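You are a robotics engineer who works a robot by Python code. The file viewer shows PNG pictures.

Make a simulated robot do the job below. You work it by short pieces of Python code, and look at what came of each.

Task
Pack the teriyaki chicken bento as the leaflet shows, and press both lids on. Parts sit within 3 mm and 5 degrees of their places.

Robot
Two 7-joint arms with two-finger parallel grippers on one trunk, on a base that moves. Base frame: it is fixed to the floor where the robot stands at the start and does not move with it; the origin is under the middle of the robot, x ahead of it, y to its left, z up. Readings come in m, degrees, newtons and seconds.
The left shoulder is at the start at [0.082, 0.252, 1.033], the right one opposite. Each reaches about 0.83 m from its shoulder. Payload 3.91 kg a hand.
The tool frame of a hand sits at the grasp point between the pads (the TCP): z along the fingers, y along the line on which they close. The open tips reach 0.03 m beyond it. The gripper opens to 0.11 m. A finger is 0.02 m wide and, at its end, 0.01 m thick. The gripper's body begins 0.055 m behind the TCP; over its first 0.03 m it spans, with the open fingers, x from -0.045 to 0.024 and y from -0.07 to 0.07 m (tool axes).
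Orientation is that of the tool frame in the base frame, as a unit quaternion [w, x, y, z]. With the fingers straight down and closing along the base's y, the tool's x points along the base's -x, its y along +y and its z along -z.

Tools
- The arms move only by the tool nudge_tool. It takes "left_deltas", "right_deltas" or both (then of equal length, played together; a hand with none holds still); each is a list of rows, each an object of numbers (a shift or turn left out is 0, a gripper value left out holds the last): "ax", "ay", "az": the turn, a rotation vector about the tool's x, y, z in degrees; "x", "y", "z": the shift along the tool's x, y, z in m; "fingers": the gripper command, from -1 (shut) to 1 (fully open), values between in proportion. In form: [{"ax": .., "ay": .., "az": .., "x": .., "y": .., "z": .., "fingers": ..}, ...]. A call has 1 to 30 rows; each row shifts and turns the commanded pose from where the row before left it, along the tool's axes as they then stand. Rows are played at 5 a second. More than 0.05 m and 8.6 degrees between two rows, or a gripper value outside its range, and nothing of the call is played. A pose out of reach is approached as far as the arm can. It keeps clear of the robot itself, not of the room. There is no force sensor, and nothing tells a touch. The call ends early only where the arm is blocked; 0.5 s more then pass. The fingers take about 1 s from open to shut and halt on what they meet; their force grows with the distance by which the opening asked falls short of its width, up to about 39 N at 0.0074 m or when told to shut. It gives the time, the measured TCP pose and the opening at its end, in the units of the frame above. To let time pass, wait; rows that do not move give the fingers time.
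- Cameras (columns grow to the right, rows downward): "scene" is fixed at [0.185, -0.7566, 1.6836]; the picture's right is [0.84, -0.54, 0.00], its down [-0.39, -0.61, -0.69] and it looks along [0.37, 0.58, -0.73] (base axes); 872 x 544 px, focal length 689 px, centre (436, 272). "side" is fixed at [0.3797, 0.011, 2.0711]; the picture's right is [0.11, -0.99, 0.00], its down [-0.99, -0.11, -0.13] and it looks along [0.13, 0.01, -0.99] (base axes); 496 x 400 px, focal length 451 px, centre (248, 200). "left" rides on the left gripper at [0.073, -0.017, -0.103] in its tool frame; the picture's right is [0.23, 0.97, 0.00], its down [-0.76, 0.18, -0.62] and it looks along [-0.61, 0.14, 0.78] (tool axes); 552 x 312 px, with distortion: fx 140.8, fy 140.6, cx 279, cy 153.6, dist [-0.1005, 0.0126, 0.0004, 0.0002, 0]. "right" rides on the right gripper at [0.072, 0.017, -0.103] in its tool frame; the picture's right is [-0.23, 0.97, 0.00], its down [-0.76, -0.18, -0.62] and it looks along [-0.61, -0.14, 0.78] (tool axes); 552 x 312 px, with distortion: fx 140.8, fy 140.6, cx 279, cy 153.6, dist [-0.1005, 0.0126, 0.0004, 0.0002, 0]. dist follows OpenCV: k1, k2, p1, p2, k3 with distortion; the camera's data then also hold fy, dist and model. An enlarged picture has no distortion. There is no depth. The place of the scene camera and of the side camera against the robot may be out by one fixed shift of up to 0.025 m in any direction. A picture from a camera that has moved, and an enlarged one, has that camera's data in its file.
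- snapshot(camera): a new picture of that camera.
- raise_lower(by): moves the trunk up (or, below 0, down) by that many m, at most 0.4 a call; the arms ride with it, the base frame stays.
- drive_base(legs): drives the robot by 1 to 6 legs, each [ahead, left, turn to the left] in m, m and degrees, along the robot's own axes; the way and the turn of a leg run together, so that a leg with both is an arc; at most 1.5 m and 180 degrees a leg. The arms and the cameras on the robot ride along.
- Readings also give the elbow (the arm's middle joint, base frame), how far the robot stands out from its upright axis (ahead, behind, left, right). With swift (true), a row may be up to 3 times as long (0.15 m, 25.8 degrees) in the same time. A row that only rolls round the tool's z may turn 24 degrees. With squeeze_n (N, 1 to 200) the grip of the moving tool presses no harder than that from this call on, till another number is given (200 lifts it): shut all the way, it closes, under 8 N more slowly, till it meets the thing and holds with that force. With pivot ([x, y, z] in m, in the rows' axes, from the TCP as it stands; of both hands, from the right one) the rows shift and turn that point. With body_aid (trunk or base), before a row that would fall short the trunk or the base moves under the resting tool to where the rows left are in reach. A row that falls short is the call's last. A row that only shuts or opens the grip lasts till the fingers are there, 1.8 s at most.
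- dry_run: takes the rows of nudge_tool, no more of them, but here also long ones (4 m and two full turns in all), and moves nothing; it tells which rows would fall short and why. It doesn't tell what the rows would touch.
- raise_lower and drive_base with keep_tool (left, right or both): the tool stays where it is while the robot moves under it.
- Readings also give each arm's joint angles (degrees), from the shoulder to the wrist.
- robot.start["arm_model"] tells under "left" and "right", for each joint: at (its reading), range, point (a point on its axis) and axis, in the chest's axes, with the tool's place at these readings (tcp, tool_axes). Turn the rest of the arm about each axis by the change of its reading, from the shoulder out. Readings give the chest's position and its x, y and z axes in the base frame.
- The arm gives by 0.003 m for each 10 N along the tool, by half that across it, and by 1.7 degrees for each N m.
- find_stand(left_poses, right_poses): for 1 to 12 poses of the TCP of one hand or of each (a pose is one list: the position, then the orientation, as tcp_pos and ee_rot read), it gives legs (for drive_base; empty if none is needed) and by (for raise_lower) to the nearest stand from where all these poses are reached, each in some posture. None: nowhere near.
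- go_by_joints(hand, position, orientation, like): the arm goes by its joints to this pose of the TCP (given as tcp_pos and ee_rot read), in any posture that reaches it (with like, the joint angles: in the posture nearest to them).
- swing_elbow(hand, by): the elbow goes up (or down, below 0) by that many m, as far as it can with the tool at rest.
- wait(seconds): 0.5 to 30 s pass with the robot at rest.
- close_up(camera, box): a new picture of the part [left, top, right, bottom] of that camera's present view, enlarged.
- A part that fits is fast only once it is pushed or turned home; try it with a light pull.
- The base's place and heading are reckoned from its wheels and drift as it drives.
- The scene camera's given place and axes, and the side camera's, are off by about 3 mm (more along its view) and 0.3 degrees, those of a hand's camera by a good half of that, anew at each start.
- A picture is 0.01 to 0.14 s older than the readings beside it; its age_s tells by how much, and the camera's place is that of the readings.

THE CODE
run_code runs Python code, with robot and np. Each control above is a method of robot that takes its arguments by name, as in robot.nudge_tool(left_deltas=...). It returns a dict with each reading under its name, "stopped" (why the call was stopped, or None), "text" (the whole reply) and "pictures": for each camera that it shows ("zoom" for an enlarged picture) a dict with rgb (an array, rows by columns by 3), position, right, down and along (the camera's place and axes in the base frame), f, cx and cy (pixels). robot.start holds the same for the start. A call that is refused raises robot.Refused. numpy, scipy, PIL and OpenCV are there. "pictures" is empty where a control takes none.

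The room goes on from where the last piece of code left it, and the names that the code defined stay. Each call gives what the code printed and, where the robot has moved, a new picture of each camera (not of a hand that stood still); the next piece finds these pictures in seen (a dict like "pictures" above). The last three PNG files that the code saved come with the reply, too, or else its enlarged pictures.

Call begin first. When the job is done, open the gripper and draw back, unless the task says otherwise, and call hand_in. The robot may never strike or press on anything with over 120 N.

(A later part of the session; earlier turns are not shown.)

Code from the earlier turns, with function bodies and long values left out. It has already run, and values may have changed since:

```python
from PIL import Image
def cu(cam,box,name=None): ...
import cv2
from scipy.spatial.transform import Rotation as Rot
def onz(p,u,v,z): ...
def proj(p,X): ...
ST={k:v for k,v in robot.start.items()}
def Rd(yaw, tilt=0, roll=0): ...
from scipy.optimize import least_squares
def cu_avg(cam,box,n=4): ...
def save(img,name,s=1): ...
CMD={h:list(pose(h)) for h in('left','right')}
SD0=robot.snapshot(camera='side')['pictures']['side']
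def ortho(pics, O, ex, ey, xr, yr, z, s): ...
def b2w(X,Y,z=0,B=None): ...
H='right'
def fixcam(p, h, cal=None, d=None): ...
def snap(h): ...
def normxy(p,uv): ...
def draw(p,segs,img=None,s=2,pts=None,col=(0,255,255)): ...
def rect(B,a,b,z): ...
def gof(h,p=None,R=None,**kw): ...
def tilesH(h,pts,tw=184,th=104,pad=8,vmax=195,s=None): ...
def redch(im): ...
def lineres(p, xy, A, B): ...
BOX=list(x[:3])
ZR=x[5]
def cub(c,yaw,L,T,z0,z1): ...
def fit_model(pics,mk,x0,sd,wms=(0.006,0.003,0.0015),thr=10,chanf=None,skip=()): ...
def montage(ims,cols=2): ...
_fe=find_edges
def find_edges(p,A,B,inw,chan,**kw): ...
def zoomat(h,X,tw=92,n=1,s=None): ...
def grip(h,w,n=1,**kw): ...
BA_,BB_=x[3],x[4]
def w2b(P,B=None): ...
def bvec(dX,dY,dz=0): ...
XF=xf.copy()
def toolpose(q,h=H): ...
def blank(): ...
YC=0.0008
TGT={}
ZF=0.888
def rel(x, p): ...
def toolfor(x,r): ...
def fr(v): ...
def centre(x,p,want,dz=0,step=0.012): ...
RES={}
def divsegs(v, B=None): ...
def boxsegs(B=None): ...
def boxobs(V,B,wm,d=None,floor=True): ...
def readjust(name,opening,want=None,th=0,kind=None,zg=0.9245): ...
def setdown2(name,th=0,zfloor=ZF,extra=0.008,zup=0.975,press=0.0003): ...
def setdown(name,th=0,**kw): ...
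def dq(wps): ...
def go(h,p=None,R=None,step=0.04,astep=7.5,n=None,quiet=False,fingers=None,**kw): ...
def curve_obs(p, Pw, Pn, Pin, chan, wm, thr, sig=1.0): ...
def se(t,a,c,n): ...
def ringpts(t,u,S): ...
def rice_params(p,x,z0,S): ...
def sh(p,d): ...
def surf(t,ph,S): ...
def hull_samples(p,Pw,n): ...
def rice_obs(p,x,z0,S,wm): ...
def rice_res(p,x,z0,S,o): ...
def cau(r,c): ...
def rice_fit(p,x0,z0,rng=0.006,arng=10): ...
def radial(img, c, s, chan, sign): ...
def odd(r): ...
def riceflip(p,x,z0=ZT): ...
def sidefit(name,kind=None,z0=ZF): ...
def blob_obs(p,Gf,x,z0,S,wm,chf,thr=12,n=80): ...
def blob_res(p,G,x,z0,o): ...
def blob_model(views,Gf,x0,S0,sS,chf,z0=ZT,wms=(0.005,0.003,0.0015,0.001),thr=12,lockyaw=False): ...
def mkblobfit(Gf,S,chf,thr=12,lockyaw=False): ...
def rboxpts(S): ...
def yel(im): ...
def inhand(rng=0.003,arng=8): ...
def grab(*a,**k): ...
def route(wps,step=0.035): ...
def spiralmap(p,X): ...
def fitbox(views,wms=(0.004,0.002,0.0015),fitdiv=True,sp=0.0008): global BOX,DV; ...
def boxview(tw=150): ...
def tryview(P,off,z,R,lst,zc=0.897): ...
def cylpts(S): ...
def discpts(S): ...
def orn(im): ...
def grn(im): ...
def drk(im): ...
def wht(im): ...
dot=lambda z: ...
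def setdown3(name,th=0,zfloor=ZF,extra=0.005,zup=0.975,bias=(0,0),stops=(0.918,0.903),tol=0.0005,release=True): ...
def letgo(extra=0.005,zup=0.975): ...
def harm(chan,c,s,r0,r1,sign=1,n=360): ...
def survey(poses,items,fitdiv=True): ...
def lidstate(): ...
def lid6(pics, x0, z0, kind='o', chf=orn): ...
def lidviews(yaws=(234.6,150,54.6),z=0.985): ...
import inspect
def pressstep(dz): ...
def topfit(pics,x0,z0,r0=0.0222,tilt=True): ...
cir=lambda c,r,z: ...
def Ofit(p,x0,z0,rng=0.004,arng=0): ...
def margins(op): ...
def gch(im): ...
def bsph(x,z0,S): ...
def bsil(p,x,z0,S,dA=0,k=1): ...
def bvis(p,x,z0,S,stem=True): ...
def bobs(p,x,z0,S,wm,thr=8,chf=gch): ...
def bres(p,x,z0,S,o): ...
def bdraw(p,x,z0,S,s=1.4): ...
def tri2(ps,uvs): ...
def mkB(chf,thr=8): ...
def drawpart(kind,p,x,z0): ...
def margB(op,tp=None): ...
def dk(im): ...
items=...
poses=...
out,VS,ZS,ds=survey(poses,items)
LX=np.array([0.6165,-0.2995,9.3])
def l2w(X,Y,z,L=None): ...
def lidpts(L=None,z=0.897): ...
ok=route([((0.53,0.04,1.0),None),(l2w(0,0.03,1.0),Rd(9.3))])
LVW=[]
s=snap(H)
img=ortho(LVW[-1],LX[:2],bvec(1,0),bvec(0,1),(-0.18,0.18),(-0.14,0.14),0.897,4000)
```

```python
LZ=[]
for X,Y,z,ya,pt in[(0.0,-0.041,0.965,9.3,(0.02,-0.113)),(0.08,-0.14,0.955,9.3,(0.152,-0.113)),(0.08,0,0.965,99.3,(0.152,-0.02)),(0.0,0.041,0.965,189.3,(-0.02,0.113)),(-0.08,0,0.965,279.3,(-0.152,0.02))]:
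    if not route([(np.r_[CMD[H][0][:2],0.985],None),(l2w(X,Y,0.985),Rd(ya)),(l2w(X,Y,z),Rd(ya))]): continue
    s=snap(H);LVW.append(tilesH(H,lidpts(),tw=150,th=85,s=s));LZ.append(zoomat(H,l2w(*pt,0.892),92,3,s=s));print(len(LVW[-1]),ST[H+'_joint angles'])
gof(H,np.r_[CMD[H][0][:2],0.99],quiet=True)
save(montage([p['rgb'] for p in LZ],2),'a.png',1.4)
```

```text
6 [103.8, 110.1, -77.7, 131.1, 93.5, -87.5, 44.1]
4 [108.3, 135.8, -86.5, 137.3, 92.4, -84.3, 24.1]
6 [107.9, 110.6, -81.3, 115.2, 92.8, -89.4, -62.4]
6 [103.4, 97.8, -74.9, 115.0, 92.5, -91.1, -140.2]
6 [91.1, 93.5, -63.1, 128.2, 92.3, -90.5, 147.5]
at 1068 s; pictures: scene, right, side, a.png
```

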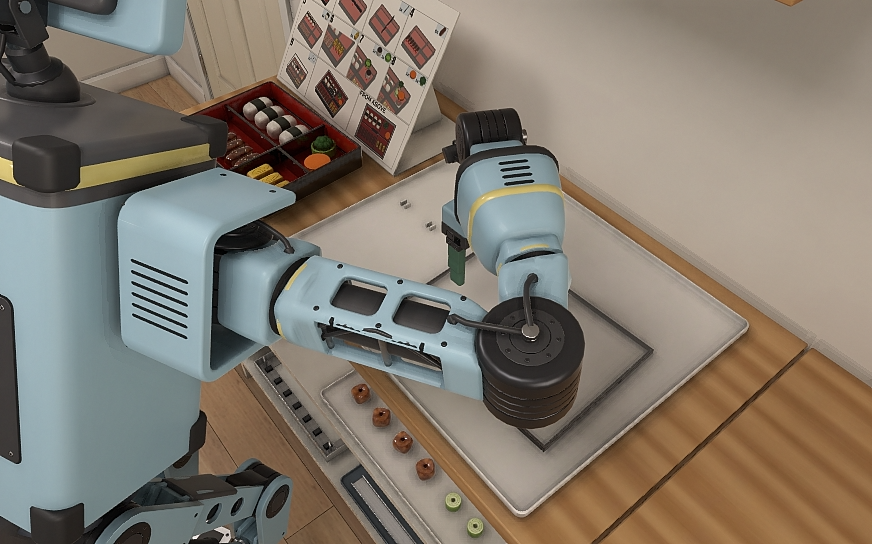

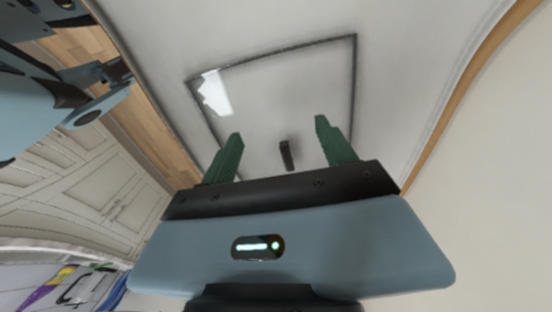

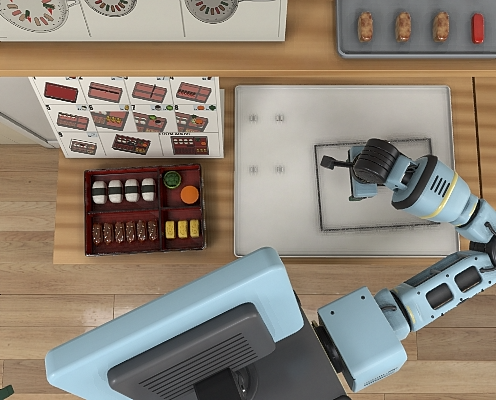

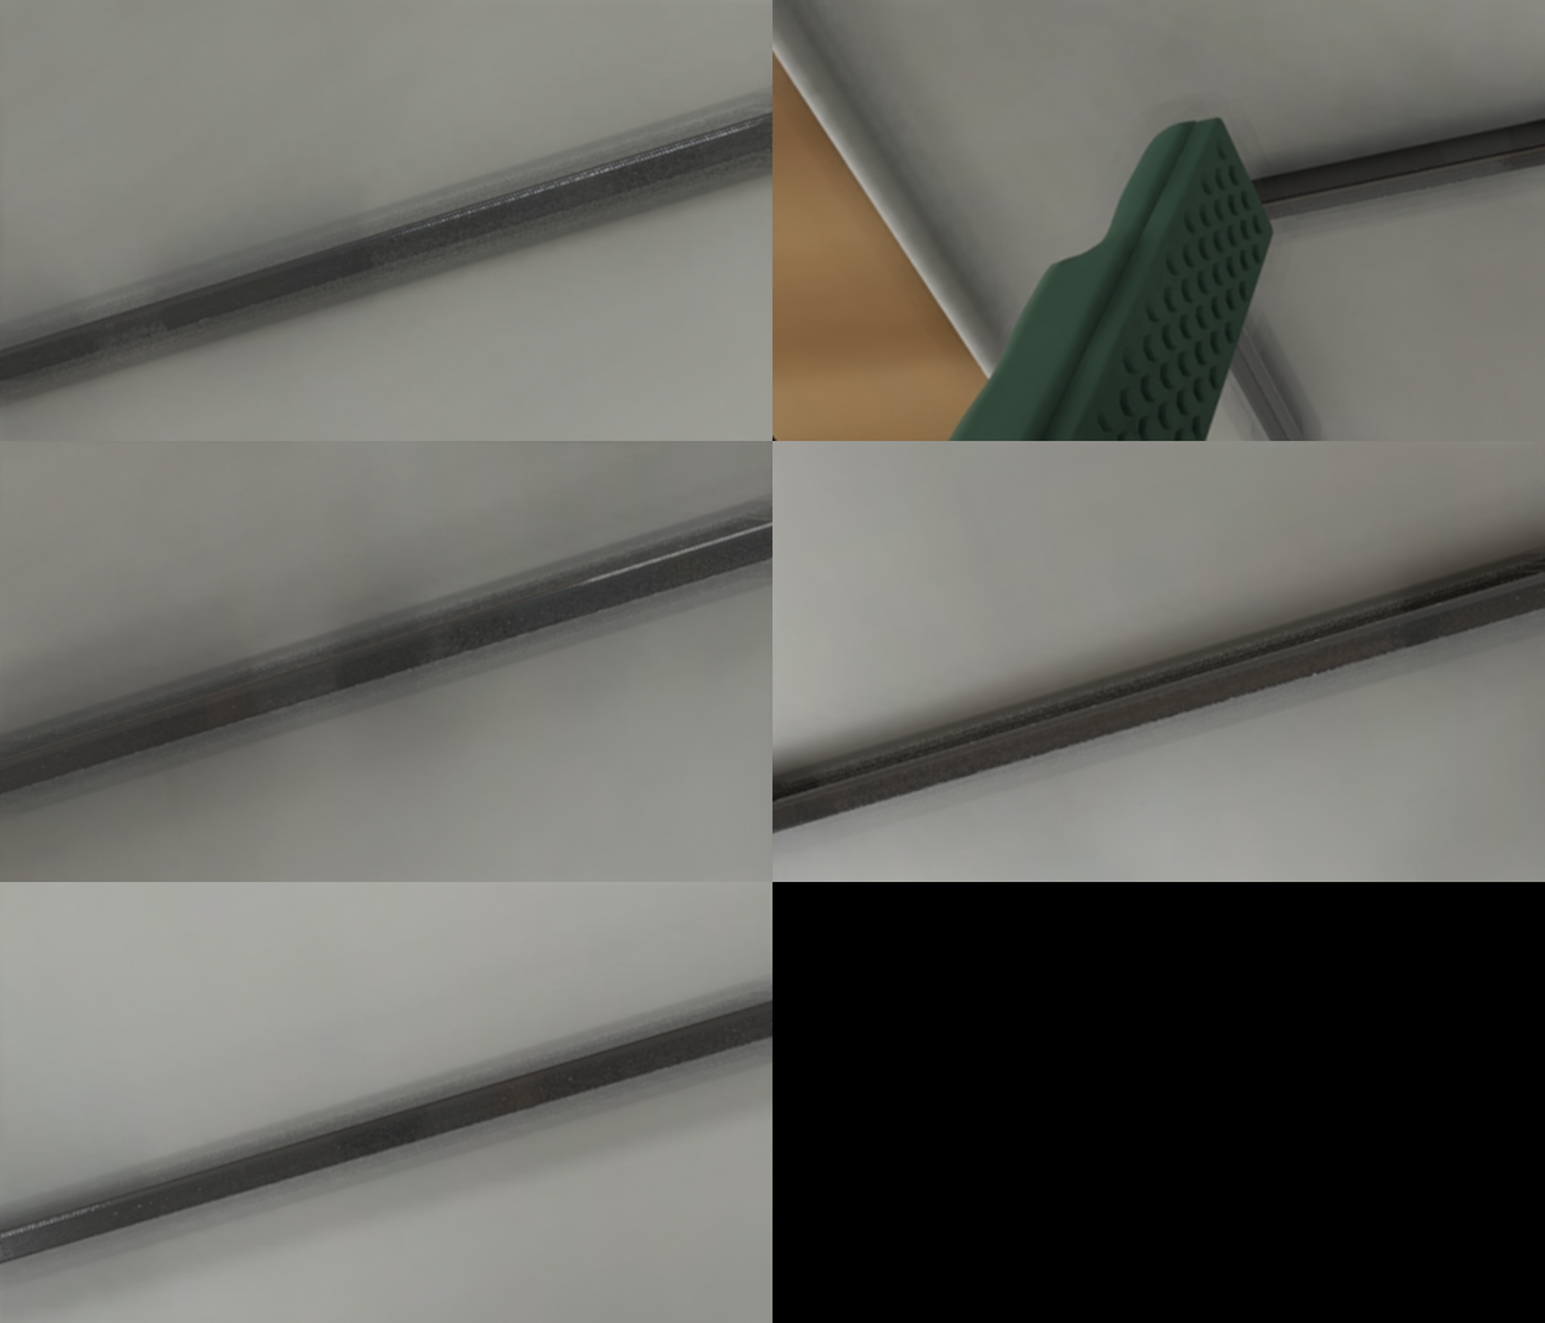

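```python
def dark(im): return -im.astype(np.float32).mean(-1)
def lidobs(V,L,a,b,z,wm,d=None,minin=0.03):
    obs=[]
    for p in V:
        q=fixcam(p,H,None,d);ch=dark(p['rgb'])
        for si,(A,B_,inw) in enumerate(rect(L,a,b,z)):
            if (q['position']-A)@inw<minin: continue
            uv=find_edges(q,A,B_,inw,ch,wm=wm,n=60,thr=12)
            if len(uv)>=3: obs.append((p,si,normxy(p,uv),uv))
    return obs
nv=len(LVW);v=np.r_[LX,0.1515,0.1125,0.897,np.zeros(6*nv)]
for wm in(0.005,0.002,0.0015):
    dd=v[6:].reshape(nv,6);obs=[lidobs(V,v[:3],*v[3:6],wm,d) for V,d in zip(LVW,dd)]
    def f(v,raw=False):
        sg=rect(v[:3],*v[3:6]);dd=v[6:].reshape(nv,6)
        r=np.concatenate([lineres(fixcam(p,H,None,dd[i]),xy,*sg[si][:2]) for i,o in enumerate(obs) for p,si,xy,uv in o])
        if raw: return r
        return np.r_[cau(r,max(0.0003,wm/8))/0.0007,(dd/np.r_[.0008,.0008,.0006,.0012,.0012,.002]).ravel()]
    v=least_squares(f,v,x_scale=np.r_[1e-3,1e-3,.2,[1e-3]*(3+6*nv)],max_nfev=15).x
print(v[:6],np.median(np.abs(f(v,True)))*1000);print(np.round(v[6:].reshape(nv,6)*1000,1))
LX=v[:3].copy();LA,LB,LZT=v[3:6];LDS=v[6:].reshape(nv,6)
```

```text
[ 0.6147 -0.3011  9.5455  0.1535  0.1139  0.895 ] 0.046445421740667514
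[[ 0.4 -0.4  0.7 -0.5  0.5  1. ]
 [-0.1  0.3  0.   0.1  0.5 -0.3]
 [-0.1  0.3 -0.5 -0.1  0.5 -0.2]
 [ 0.5  0.1 -0.5 -0.2 -0.2 -0.3]
 [ 0.  -0.2  0.3 -0.1 -0.1 -0.1]
 [-0.8 -0.1 -0.1 -0.   0.4 -0.6]]
at 1068 s; pictures: none, as the robot has not moved
```

```python
from PIL import ImageDraw
def strip(pics,L,side,z,r0,r1,half=0.03,s=20000,c=0):
    # side 0:+Y 1:+X 2:-Y 3:-X ; columns: outward distance
    n=[(0,1),(1,0),(0,-1),(-1,0)][side];t=(-n[1],n[0])
    ex=b2w(*n,0,L)-b2w(0,0,0,L);ey=b2w(*t,0,L)-b2w(0,0,0,L)
    im=ortho(pics,L[:2],ex,ey,(r0,r1),(c-half,c+half),z,s)
    return im
def camoff(p,L,side):
    n=[(0,1),(1,0),(0,-1),(-1,0)][side];ex=b2w(*n,0,L)-b2w(0,0,0,L);return (p['position'][:2]-np.array(L[:2]))@ex[:2],p['position'][2]
def ruler(im,r0,r1,txt,s=20000,hh=110,gain=1.5):
    im=cv2.resize(im,(im.shape[1],hh),interpolation=cv2.INTER_AREA);im=np.clip(im*gain,0,255).astype(np.uint8)
    I=Image.fromarray(im);D=ImageDraw.Draw(I)
    for k in range(int(np.ceil(r0*1000)),int(r1*1000)+1):
        x=(k/1000-r0)*s;D.line([(x,hh-(14 if k%5==0 else 6)),(x,hh)],fill=(0,255,255))
        if k%5==0:D.text((x+2,hh-24),str(k),fill=(0,255,255))
    D.text((3,2),txt,fill=(255,255,0));return np.array(I)
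ims=[]
for vi,side in[(1,2),(2,2),(3,1),(4,0),(5,3),(0,0),(0,1),(0,3),(1,0),(4,2)]:
    V=[fixcam(p,H,None,LDS[vi]) for p in LVW[vi]]+([fixcam(LZ[vi-1],H,None,LDS[vi])] if vi else [])
    r=(LB,LA)[side%2];o,zc=camoff(V[0],LX,side)
    ims.append(ruler(strip(V,LX,side,LZT,r-0.018,r+0.018,c=0.02 if vi==2 else 0),r-0.018,r+0.018,'view %d side %d cam %.3f z %.3f'%(vi,side,o,zc)))
save(montage(ims,2),'a.png')
ims=[]
for vi,side in[(0,1),(1,0),(1,1),(2,0),(3,3),(4,3),(4,2),(5,2),(6,2),(6,1),(5,0),(2,2)]:
    V=[fixcam(p,H,None,ds[vi]) for p in VS[vi]];r=(BB_,BA_)[side%2];o,zc=camoff(V[0],BOX,side)
    ims.append(ruler(strip(V,np.array(BOX),side,ZR,r-0.014,r+0.022,half=0.015,c=0.04*(1 if side in(0,1) else -1)),r-0.014,r+0.022,'view %d side %d cam %.3f z %.3f'%(vi,side,o,zc)))
save(montage(ims,2),'b.png')
```

```text
at 1068 s; pictures: a.png, b.png
```

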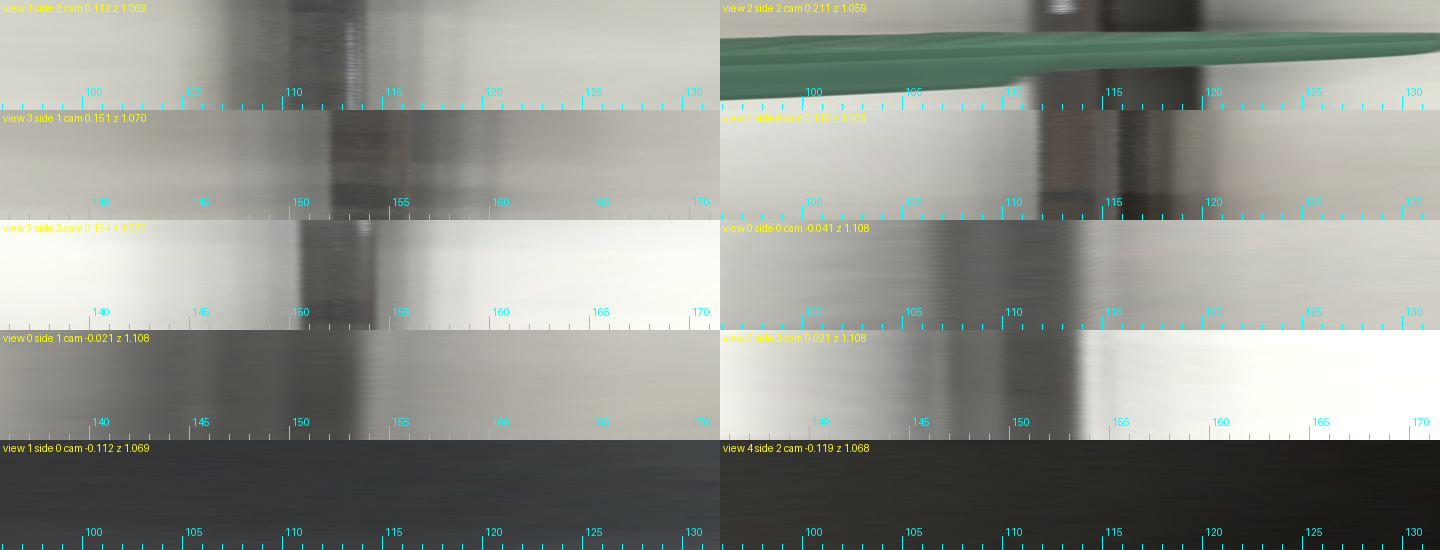

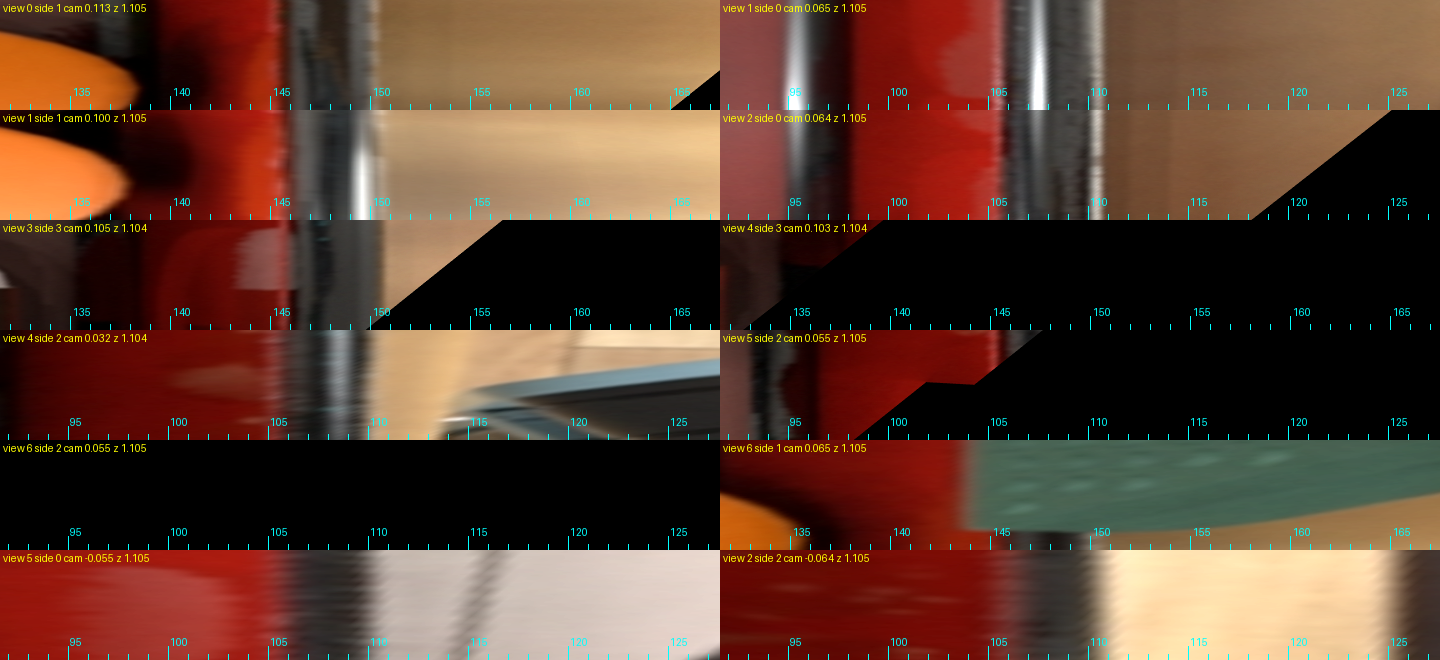

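```python
HP=[fixcam(p,H,None,d) for V,d in zip(LVW,LDS) for p in V]
HP=[p for p in HP if (lambda c:60<c[0]<490 and 30<c[1]<285)(proj(p,l2w(0,0,0.905)).ravel())]
print(len(HP))
mk=lambda v:cub(v[:2],v[2]-90,v[3],v[4],v[5],v[6])
xh,ob=fit_model(HP,mk,[*LX,0.058,0.016,0.897,0.915],[.002,.002,1,.004,.003,.003,.01],wms=(0.005,0.003,0.0015))
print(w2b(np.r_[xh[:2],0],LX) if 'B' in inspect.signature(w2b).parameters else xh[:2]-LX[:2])
ims=[]
for p in HP[:6]:
    img=draw(p,[e[:2] for e in mk(xh)],s=2);c=(proj(p,l2w(0,0,0.905)).ravel()*2).astype(int);x0=int(np.clip(c[0]-250,0,img.shape[1]-500));y0=int(np.clip(c[1]-150,0,img.shape[0]-300));ims.append(img[y0:y0+300,x0:x0+500])
save(montage(ims,3),'a.png')
```

```text
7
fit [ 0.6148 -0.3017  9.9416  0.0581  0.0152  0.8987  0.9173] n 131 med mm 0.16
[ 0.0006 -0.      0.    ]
at 1068 s; pictures: a.png
```

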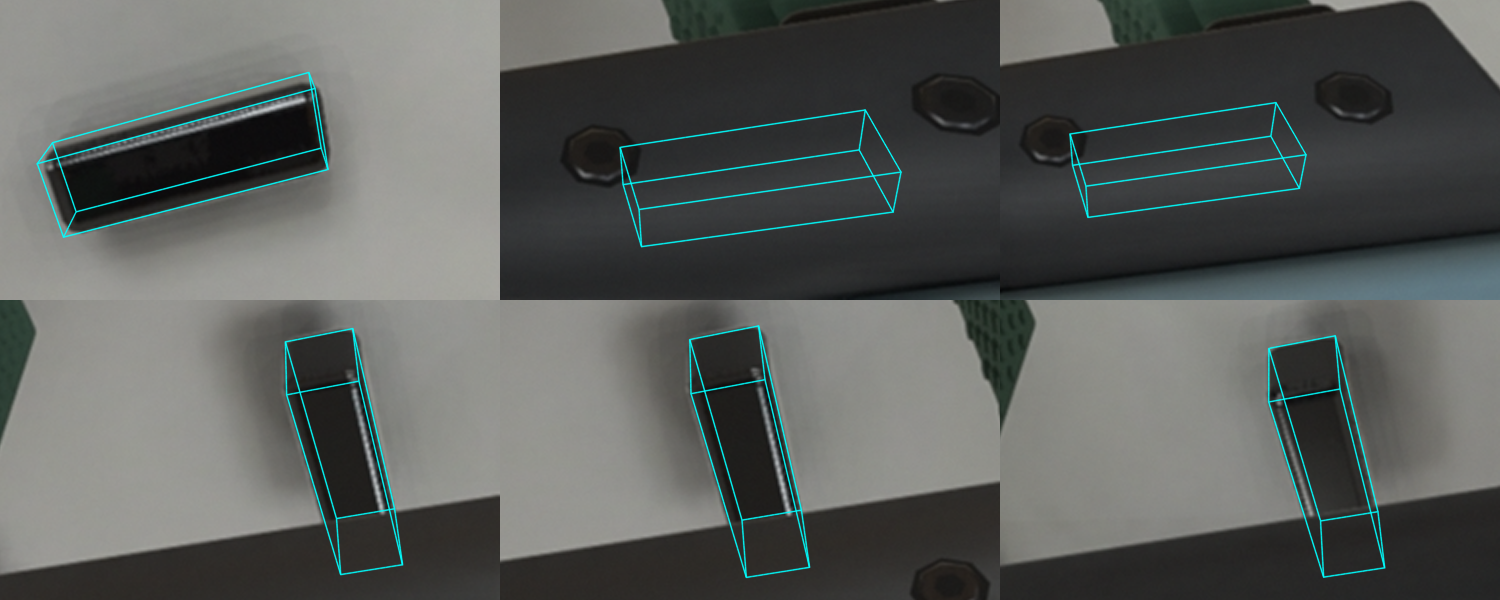

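```python
def lidfit(V,x0,z,wms=(0.005,0.002,0.0012),free=False,verbose=True,a=None,b=None):
    # V: calibrated pictures ; pose of the big lid from the outer top edge of its skirt
    a=LA if a is None else a;b=LB if b is None else b
    v=np.r_[x0,z,0,0]
    def SG(v):
        c=np.r_[v[:2],v[3]];R=Rot.from_rotvec([v[4],v[5],0]);return [(R.apply(A-c)+c,R.apply(B-c)+c,n) for A,B,n in rect(v[:3],a,b,v[3])]
    for wm in wms:
        obs=[]
        for p in V:
            ch=dark(p['rgb'])
            for si,(A,B_,inw) in enumerate(SG(v)):
                if (p['position']-A)@inw<0.03: continue
                uv=find_edges(p,A,B_,inw,ch,wm=wm,n=70,thr=10)
                if len(uv)>=3: obs.append((p,si,normxy(p,uv),uv))
        def f(v,raw=False):
            sg=SG(v);r=np.concatenate([lineres(p,xy,*sg[si][:2]) for p,si,xy,uv in obs])
            if raw:return r
            return np.r_[cau(r,max(0.0002,wm/8))/0.0007,(v[3]-z)/(0.003 if free else 1e-6),v[4:]/(0.02 if free else 1e-6),(v[:2]-x0[:2])/0.02]
        v=least_squares(f,v,x_scale=[1e-3,1e-3,.2,1e-3,3e-3,3e-3]).x
    if verbose: print('lid',np.round(v[:4],4),'tilt',np.round(np.degrees(v[4:]),2),'n',[int(sum(len(o[3]) for o in obs if o[1]==i)) for i in range(4)],'med %.2f'%(np.median(np.abs(f(v,True)))*1000))
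    return v,SG(v),obs
def lidtiles(L,z,tw=120): return tilesH(H,np.vstack([np.linspace(a,b,25) for a,b,_ in rect(L,0.154,0.114,z)]),tw=tw,th=tw*312/552,vmax=190)
WL=np.array([0,YC,-90.])
xy,ya=toolfor(LX,WL)
print(route([((*xy,0.99),Rd(ya)),((*xy,0.962),Rd(ya))]),ST[H+'_joint angles']);grip(H,0.036,3)
V=lidtiles(LX,LZT);v,sg,ob=lidfit(V,LX,LZT);print(fr(rel(v[:3],V[0])));lidfit(V,LX,LZT,free=True)
p=zoomat(H,l2w(0,0,0.915),110,2);save(draw(p,[e[:2] for e in cub(v[:2],v[2]-90,0.059,0.016,0.898,0.918)]),'a.png')
```

```text
True [92.1, 105.6, -70.1, 124.0, 93.3, -83.8, -47.9]
lid [ 0.6152 -0.301   9.5217  0.895 ] tilt [ 0. -0.] n [123, 0, 72, 0] med 0.05
(-1.8,-2.1,-89.7)
lid [ 0.6147 -0.3012  9.622   0.8957] tilt [ 0.17 -0.01] n [123, 0, 73, 0] med 0.03
at 1079 s; pictures: scene, right, side, a.png
```

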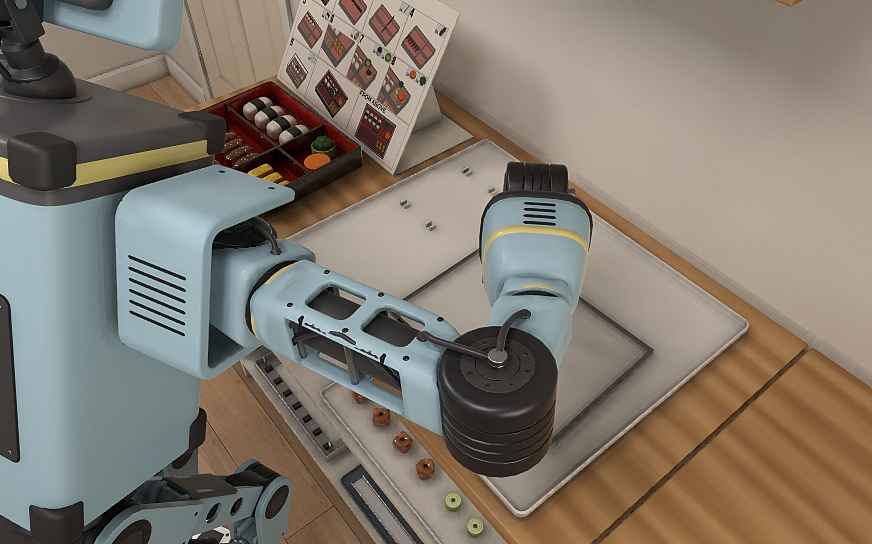

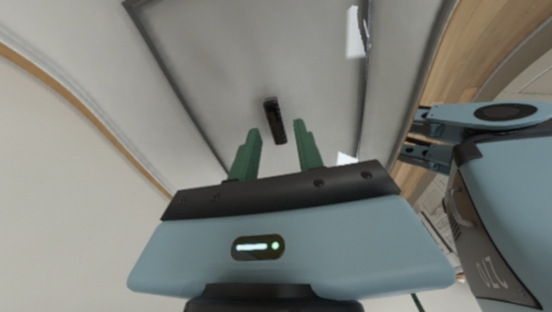

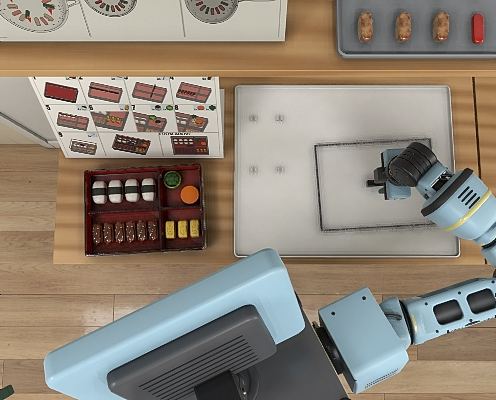

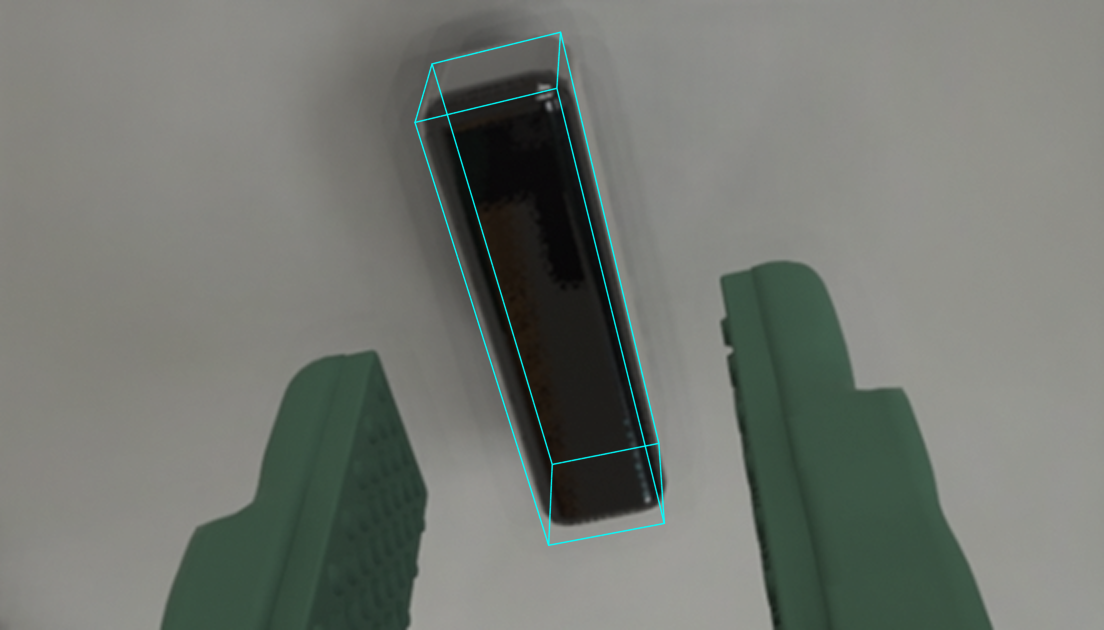

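```python
pH=p
HZ=[pH]
for X,Y,z,ya in[(0.04,0,0.962,99.5),(0.0,-0.045,0.962,9.5),(0.05,-0.06,0.945,9.5)]:
    if route([(np.r_[CMD[H][0][:2],0.965],None),(l2w(X,Y,0.965),Rd(ya)),(l2w(X,Y,z),Rd(ya))]):
        grip(H,0.1,3);HZ.append(zoomat(H,l2w(0,0,0.908),92,3))
gof(H,np.r_[CMD[H][0][:2],0.97],quiet=True)
E=[e[:2] for e in cub(LX[:2],LX[2]-90,0.059,0.016,0.898,0.918)]
def gam(p): q=dict(p);q['rgb']=(255*(p['rgb']/255.)**0.6).astype(np.uint8);return q
save(montage([draw(gam(p),E,s=1.4) for p in HZ],2),'a.png')
```

```text
at 1090 s; pictures: scene, right, side, a.png
```

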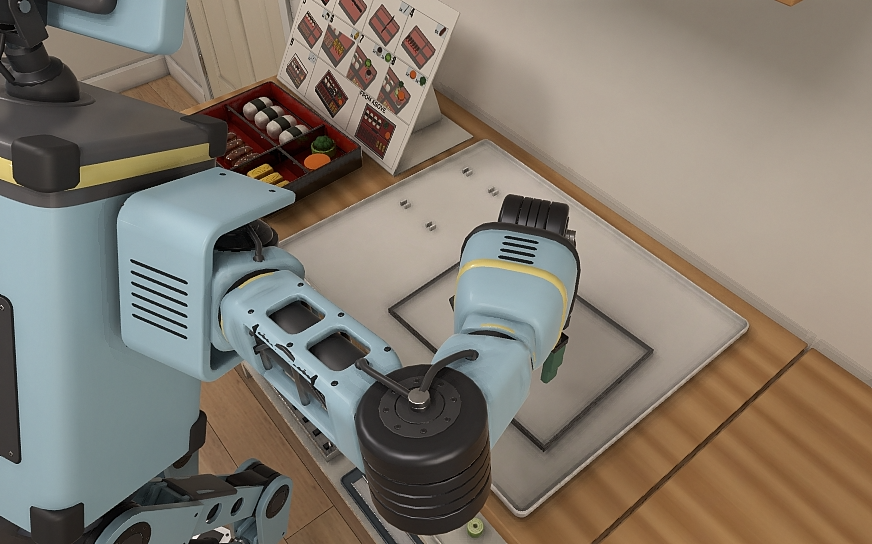

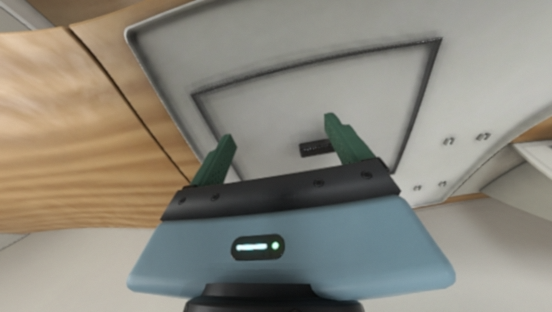

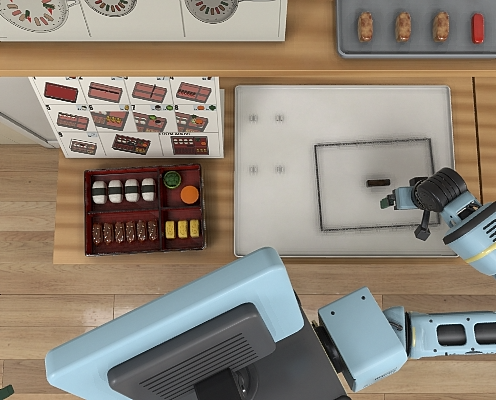

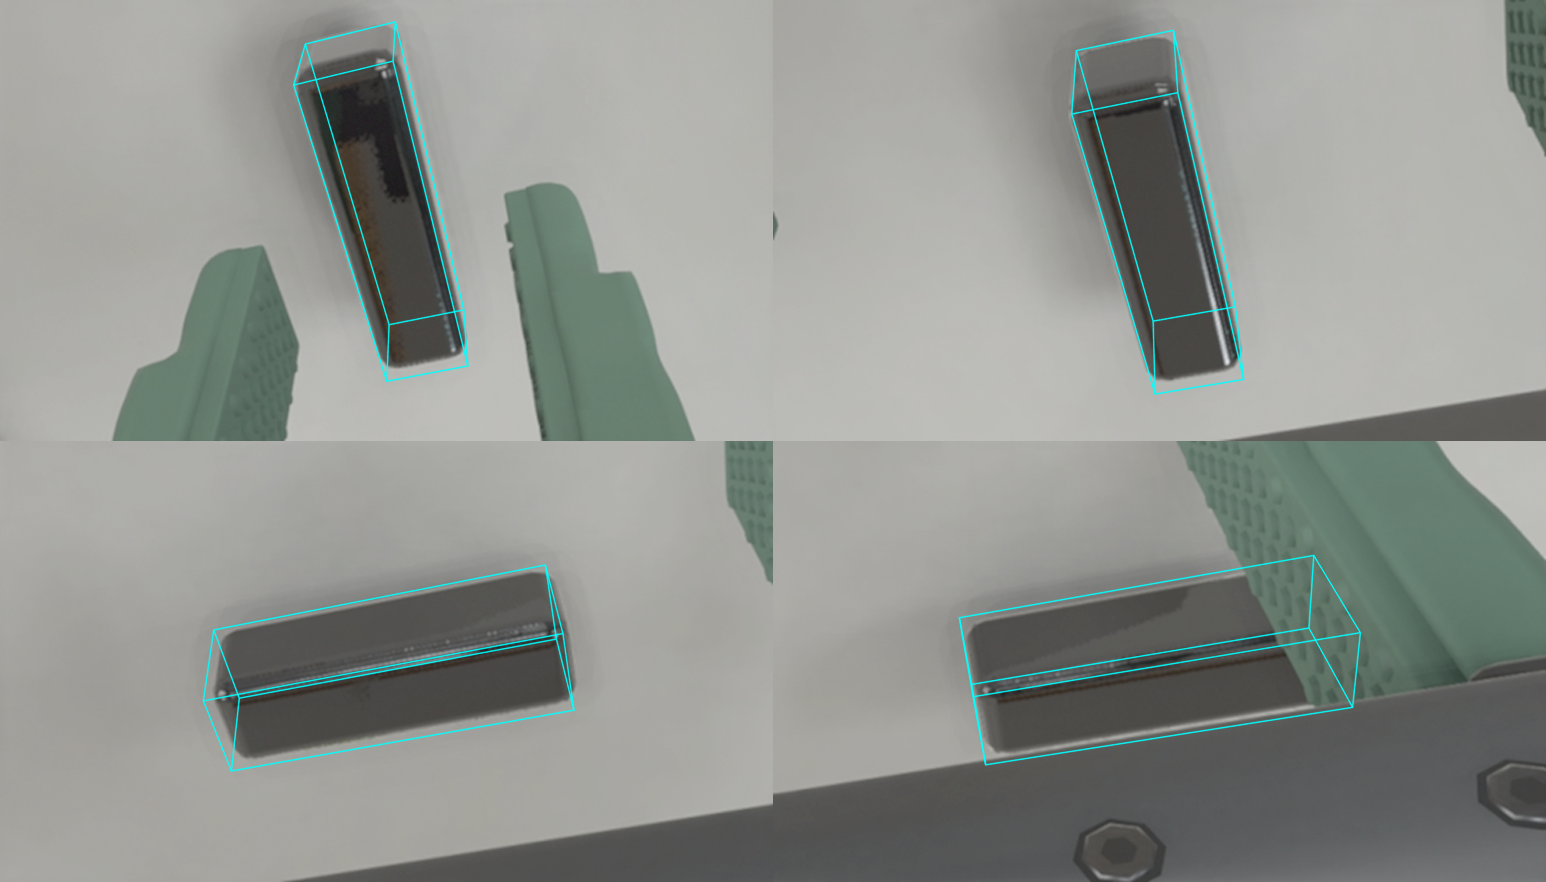

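```python
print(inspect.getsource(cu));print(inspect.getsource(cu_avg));print(SD0.keys())
def handle_end(p,v,zt=0.918):
    # place of the handle's far top edge along the lid's X, for lid pose v (x,y,yaw)
    A,B=b2w(-0.027,-0.005,zt,v[:3]),b2w(-0.027,0.005,zt,v[:3]);inw=b2w(1,0,0,v[:3])-b2w(0,0,0,v[:3])
    uv=_fe(p,A,B,inw,dark(p['rgb']),wm=0.004,n=12,thr=10)
    P=np.array([onz(p,q,zt) for q in uv]).reshape(-1,3);X=(P-b2w(0,0,zt,v[:3]))@inw;return np.median(X),np.std(X),len(X)
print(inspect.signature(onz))
grip(H,0.05,3)
for X,z in[(0.025,0.975),(0.035,0.975),(0.03,0.965)]:
    route([(l2w(X,0,z),Rd(99.5))])
    V=lidtiles(LX,LZT);v,sg,ob=lidfit(V,LX,LZT);p=zoomat(H,l2w(-0.02,0,0.915),92,2);print(handle_end(p,v))
```

```text
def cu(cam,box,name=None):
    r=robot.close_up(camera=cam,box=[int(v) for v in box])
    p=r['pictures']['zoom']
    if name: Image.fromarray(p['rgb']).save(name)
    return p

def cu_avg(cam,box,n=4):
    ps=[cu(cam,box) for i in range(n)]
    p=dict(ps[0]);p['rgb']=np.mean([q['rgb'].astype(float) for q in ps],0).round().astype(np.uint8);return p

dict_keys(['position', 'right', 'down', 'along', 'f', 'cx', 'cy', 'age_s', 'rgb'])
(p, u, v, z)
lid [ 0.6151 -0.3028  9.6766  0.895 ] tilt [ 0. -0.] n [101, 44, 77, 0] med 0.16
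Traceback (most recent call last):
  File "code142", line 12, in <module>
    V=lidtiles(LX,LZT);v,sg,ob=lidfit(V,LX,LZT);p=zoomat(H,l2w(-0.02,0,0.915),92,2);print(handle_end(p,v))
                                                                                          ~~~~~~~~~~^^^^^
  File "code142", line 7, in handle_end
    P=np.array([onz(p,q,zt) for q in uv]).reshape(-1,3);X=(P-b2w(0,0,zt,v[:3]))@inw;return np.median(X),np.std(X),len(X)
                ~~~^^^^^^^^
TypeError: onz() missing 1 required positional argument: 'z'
at 1098 s; pictures: scene, right, side, 4857_zoom.png, 4859_zoom.png, 4860_zoom.png
```

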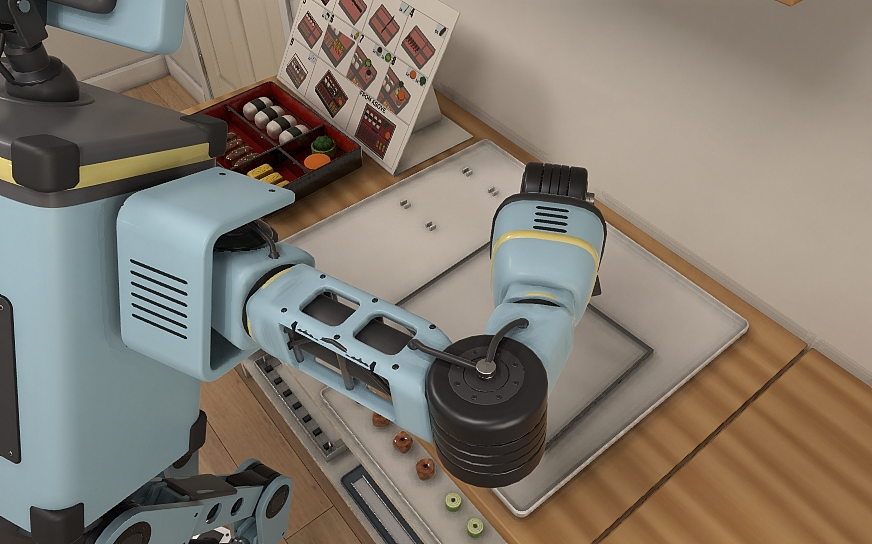

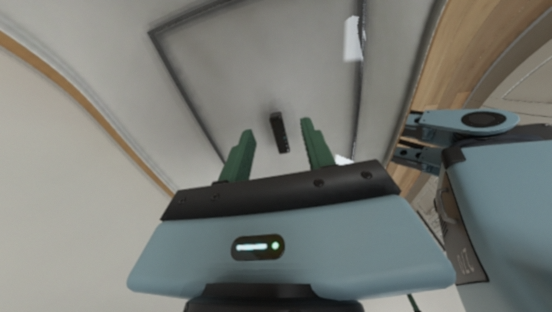

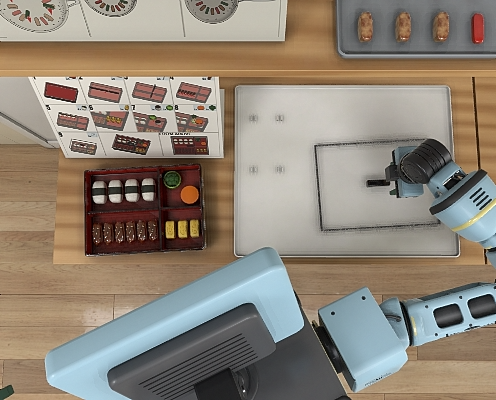

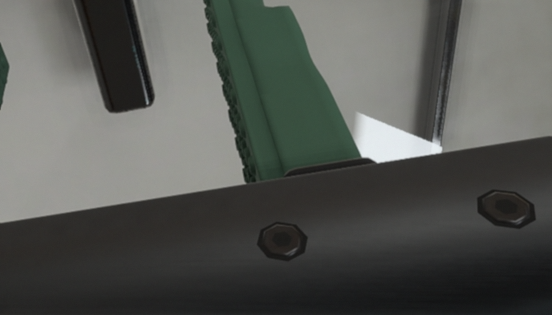

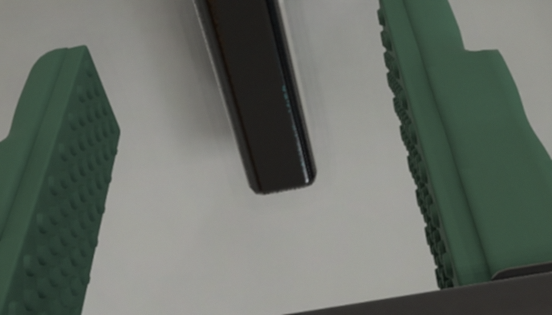

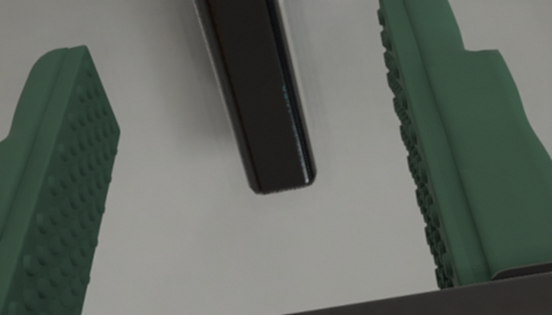

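```python
def handle_end(p,v,zt=0.918):
    A,B=b2w(-0.027,-0.004,zt,v[:3]),b2w(-0.027,0.004,zt,v[:3]);inw=b2w(1,0,0,v[:3])-b2w(0,0,0,v[:3])
    uv=_fe(p,A,B,inw,dark(p['rgb']),wm=0.004,n=12,thr=10)
    P=np.array([onz(p,q[0],q[1],zt) for q in uv]).reshape(-1,3);X=(P-b2w(0,0,zt,v[:3]))@inw;return np.median(X),np.std(X),len(X)
HE=[]
for X,Y,z,ya in[(0.025,0,0.975,99.5),(0.04,0,0.97,99.5),(0,0.0,0.975,189.5),(-0.03,0,0.975,279.5),(0,0,0.975,9.5)]:
    if route([(l2w(X,Y,z),Rd(ya))]):
        LVW.append(lidtiles(LX,LZT))
        if ya==99.5: HE.append((len(LVW)-1,zoomat(H,l2w(-0.02,0,0.915),92,2)))
nv=len(LVW);v=np.r_[LX,LA,LB,LZT,np.zeros(6*nv)]
for wm in(0.003,0.0015):
    dd=v[6:].reshape(nv,6);obs=[lidobs(V,v[:3],*v[3:6],wm,d,minin=0.025) for V,d in zip(LVW,dd)]
    def f(v,raw=False):
        sg=rect(v[:3],*v[3:6]);dd=v[6:].reshape(nv,6)
        r=np.concatenate([lineres(fixcam(p,H,None,dd[i]),xy,*sg[si][:2]) for i,o in enumerate(obs) for p,si,xy,uv in o])
        if raw: return r
        return np.r_[cau(r,max(0.0003,wm/8))/0.0007,(dd/np.r_[.0008,.0008,.0006,.0012,.0012,.002]).ravel()]
    v=least_squares(f,v,x_scale=np.r_[1e-3,1e-3,.2,[1e-3]*(3+6*nv)],max_nfev=10).x
print(v[:6],np.median(np.abs(f(v,True)))*1000);print(np.round(v[6:].reshape(nv,6)*1000,1))
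LX=v[:3].copy();LA,LB,LZT=v[3:6];LDS=v[6:].reshape(nv,6)
for i,p in HE: print(handle_end(fixcam(p,H,None,LDS[i]),LX))
save(blank() if callable(blank) else np.zeros((8,8,3),np.uint8),'a.png') if False else save(np.zeros((8,8,3),np.uint8),'a.png')
```

```text
[ 0.6148 -0.3011  9.5401  0.1546  0.1147  0.8938] 0.05569973173423542
[[ 0.2 -0.3  1.  -0.5  0.5  0.8]
 [-0.1  0.5  0.   0.2  0.6 -0.3]
 [-0.   0.  -0.5 -0.3  0.5 -0.5]
 [ 0.4  0.1 -0.4 -0.2 -0.2 -0.4]
 [ 0.  -0.3  0.3 -0.1 -0.1 -0. ]
 [-0.6 -0.1  0.   0.   0.3 -0.5]
 [ 0.3  0.1 -0.6 -0.8 -0.2 -0.3]
 [ 0.6  0.5 -0.1 -0.4 -0.5 -0.9]
 [-0.   0.3  0.9  0.3 -0.1  1.3]
 [-0.6 -0.   0.1  0.   0.4  0.5]
 [-0.3 -0.6 -0.8 -0.5  1.4 -1.5]]
(np.float64(-0.025973395551428923), np.float64(5.183950836220148e-05), 12)
(np.float64(-0.026846184281026596), np.float64(5.0177035741998476e-05), 12)
at 1114 s; pictures: scene, right, side, a.png
```

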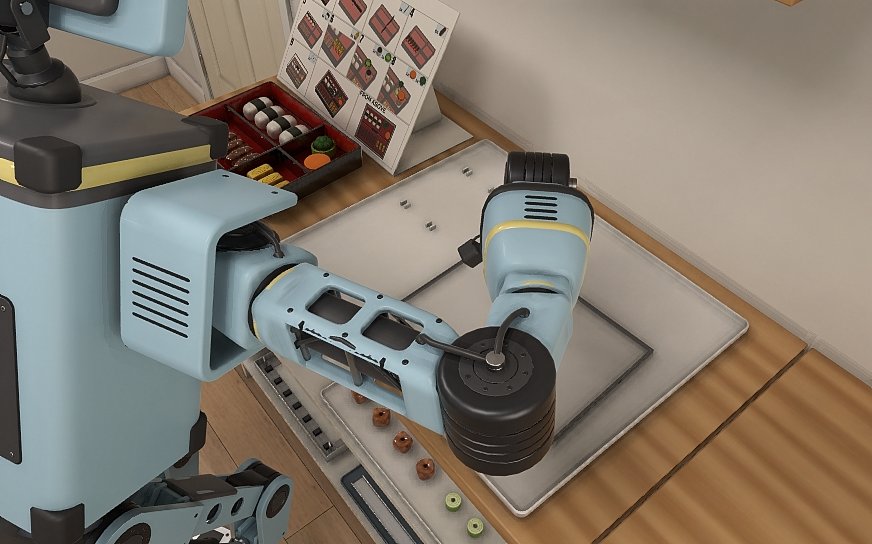

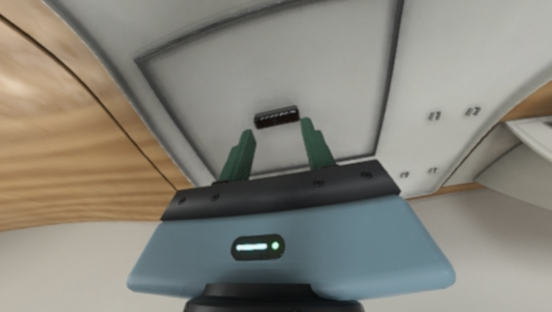

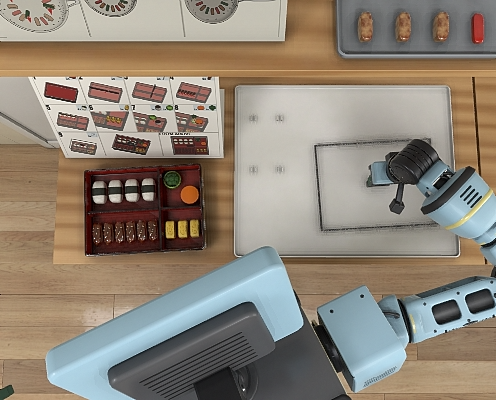

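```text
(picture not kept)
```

```python
def sidetiles(n=3): 
    out=[]
    for x in(72,138):
        for y in(155,203):
            p=cu_avg('side',[x,y,x+83,y+67],n);out.append(p)
    return out
def mv(p,d): 
    q=dict(p);c=np.r_[BOX[:2],ZR];R=Rot.from_euler('z',d[3])
    q.update(position=R.apply(np.array(p['position'])-c)+c+d[:3],right=R.apply(p['right']),down=R.apply(p['down']),along=R.apply(p['along']));return q
def sidereg(T,d0,wms=(0.005,0.002,0.0015)):
    d=np.array(d0,float);sg=rect(BOX,BA_,BB_,ZR)
    for wm in wms:
        obs=[]
        for p in T:
            q=mv(p,d);ch=redch(p['rgb'])
            for si,(A,B_,inw) in enumerate(sg):
                uv=_fe(q,A,B_,inw,ch,wm=wm,n=80,thr=8)
                if len(uv)>=3: obs.append((p,si,normxy(p,uv),uv))
        f=lambda d:np.concatenate([lineres(mv(p,d),xy,*sg[si][:2])*4.6 for p,si,xy,uv in obs])
        d=least_squares(lambda d:np.r_[cau(f(d),max(0.0003,wm/8)),(d[2]-d0[2])*0.3],d,x_scale=1e-3).x
    print('side reg',np.round(d*1000,1),[int(sum(len(o[3]) for o in obs if o[1]==i)) for i in range(4)],'med %.2f'%(np.median(np.abs(f(d)))*1000));return d
ST0=sidetiles();SDd=sidereg(ST0,[-0.004*0+0.004,0.0005,-0.017,0])
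SREF=ortho([mv(p,SDd) for p in ST0],BOX[:2],bvec(1,0),bvec(0,1),(-0.175,0.175),(-0.135,0.135),ZR,4000);save(SREF,'b.png')
xy,ya=toolfor(LX,WL)
print(route([((*xy,0.975),Rd(ya)),((*xy,0.955),Rd(ya))]),ST[H+'_joint angles']);grip(H,0.032,3)
def lidsee(x0,z,free=False,verbose=True):
    V=lidtiles(x0,z);v,sg,ob=lidfit(V,np.array(x0),z,free=free,verbose=verbose);p=zoomat(H,b2w(-0.02,0,z+0.02,v[:3]),92,2)
    hx=handle_end(p,v,v[3]+0.0242)[0]+0.0264;v[:2]+=hx*(b2w(1,0,0,v[:3])-b2w(0,0,0,v[:3]))[:2]
    return v,p,V
v,p,V=lidsee(LX,LZT);print(v,fr(rel(v[:3],p)))
centre(v[:3],p,WL,dz=0.942-CMD[H][0][2],step=0.006)
v,p,V=lidsee(LX,LZT);print(v,fr(rel(v[:3],p)),toolpose(p)[0])
save(draw(p,[e[:2] for e in cub(v[:2],v[2]-90,0.059,0.016,0.898,0.918)]),'a.png')
```

```text
side reg [  2.8   1.  -11.1  -2.7] [92, 96, 91, 98] med 0.15
True [91.0, 105.4, -68.3, 123.8, 93.8, -83.6, -48.1]
lid [ 0.6135 -0.3013  9.3139  0.8938] tilt [-0.  0.] n [123, 0, 51, 0] med 0.07
[ 0.6135 -0.3013  9.3139  0.8938 -0.      0.    ] (0.2,1.4,-90.1)
lid [ 0.615  -0.301   9.4186  0.8938] tilt [ 0. -0.] n [117, 0, 63, 0] med 0.07
[ 0.6149 -0.3003  9.4186  0.8938  0.     -0.    ] (-0.8,-1.0,-90.0) [ 0.614  -0.3013  0.9423]
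at 1120 s; pictures: scene, right, side, b.png, a.png
```

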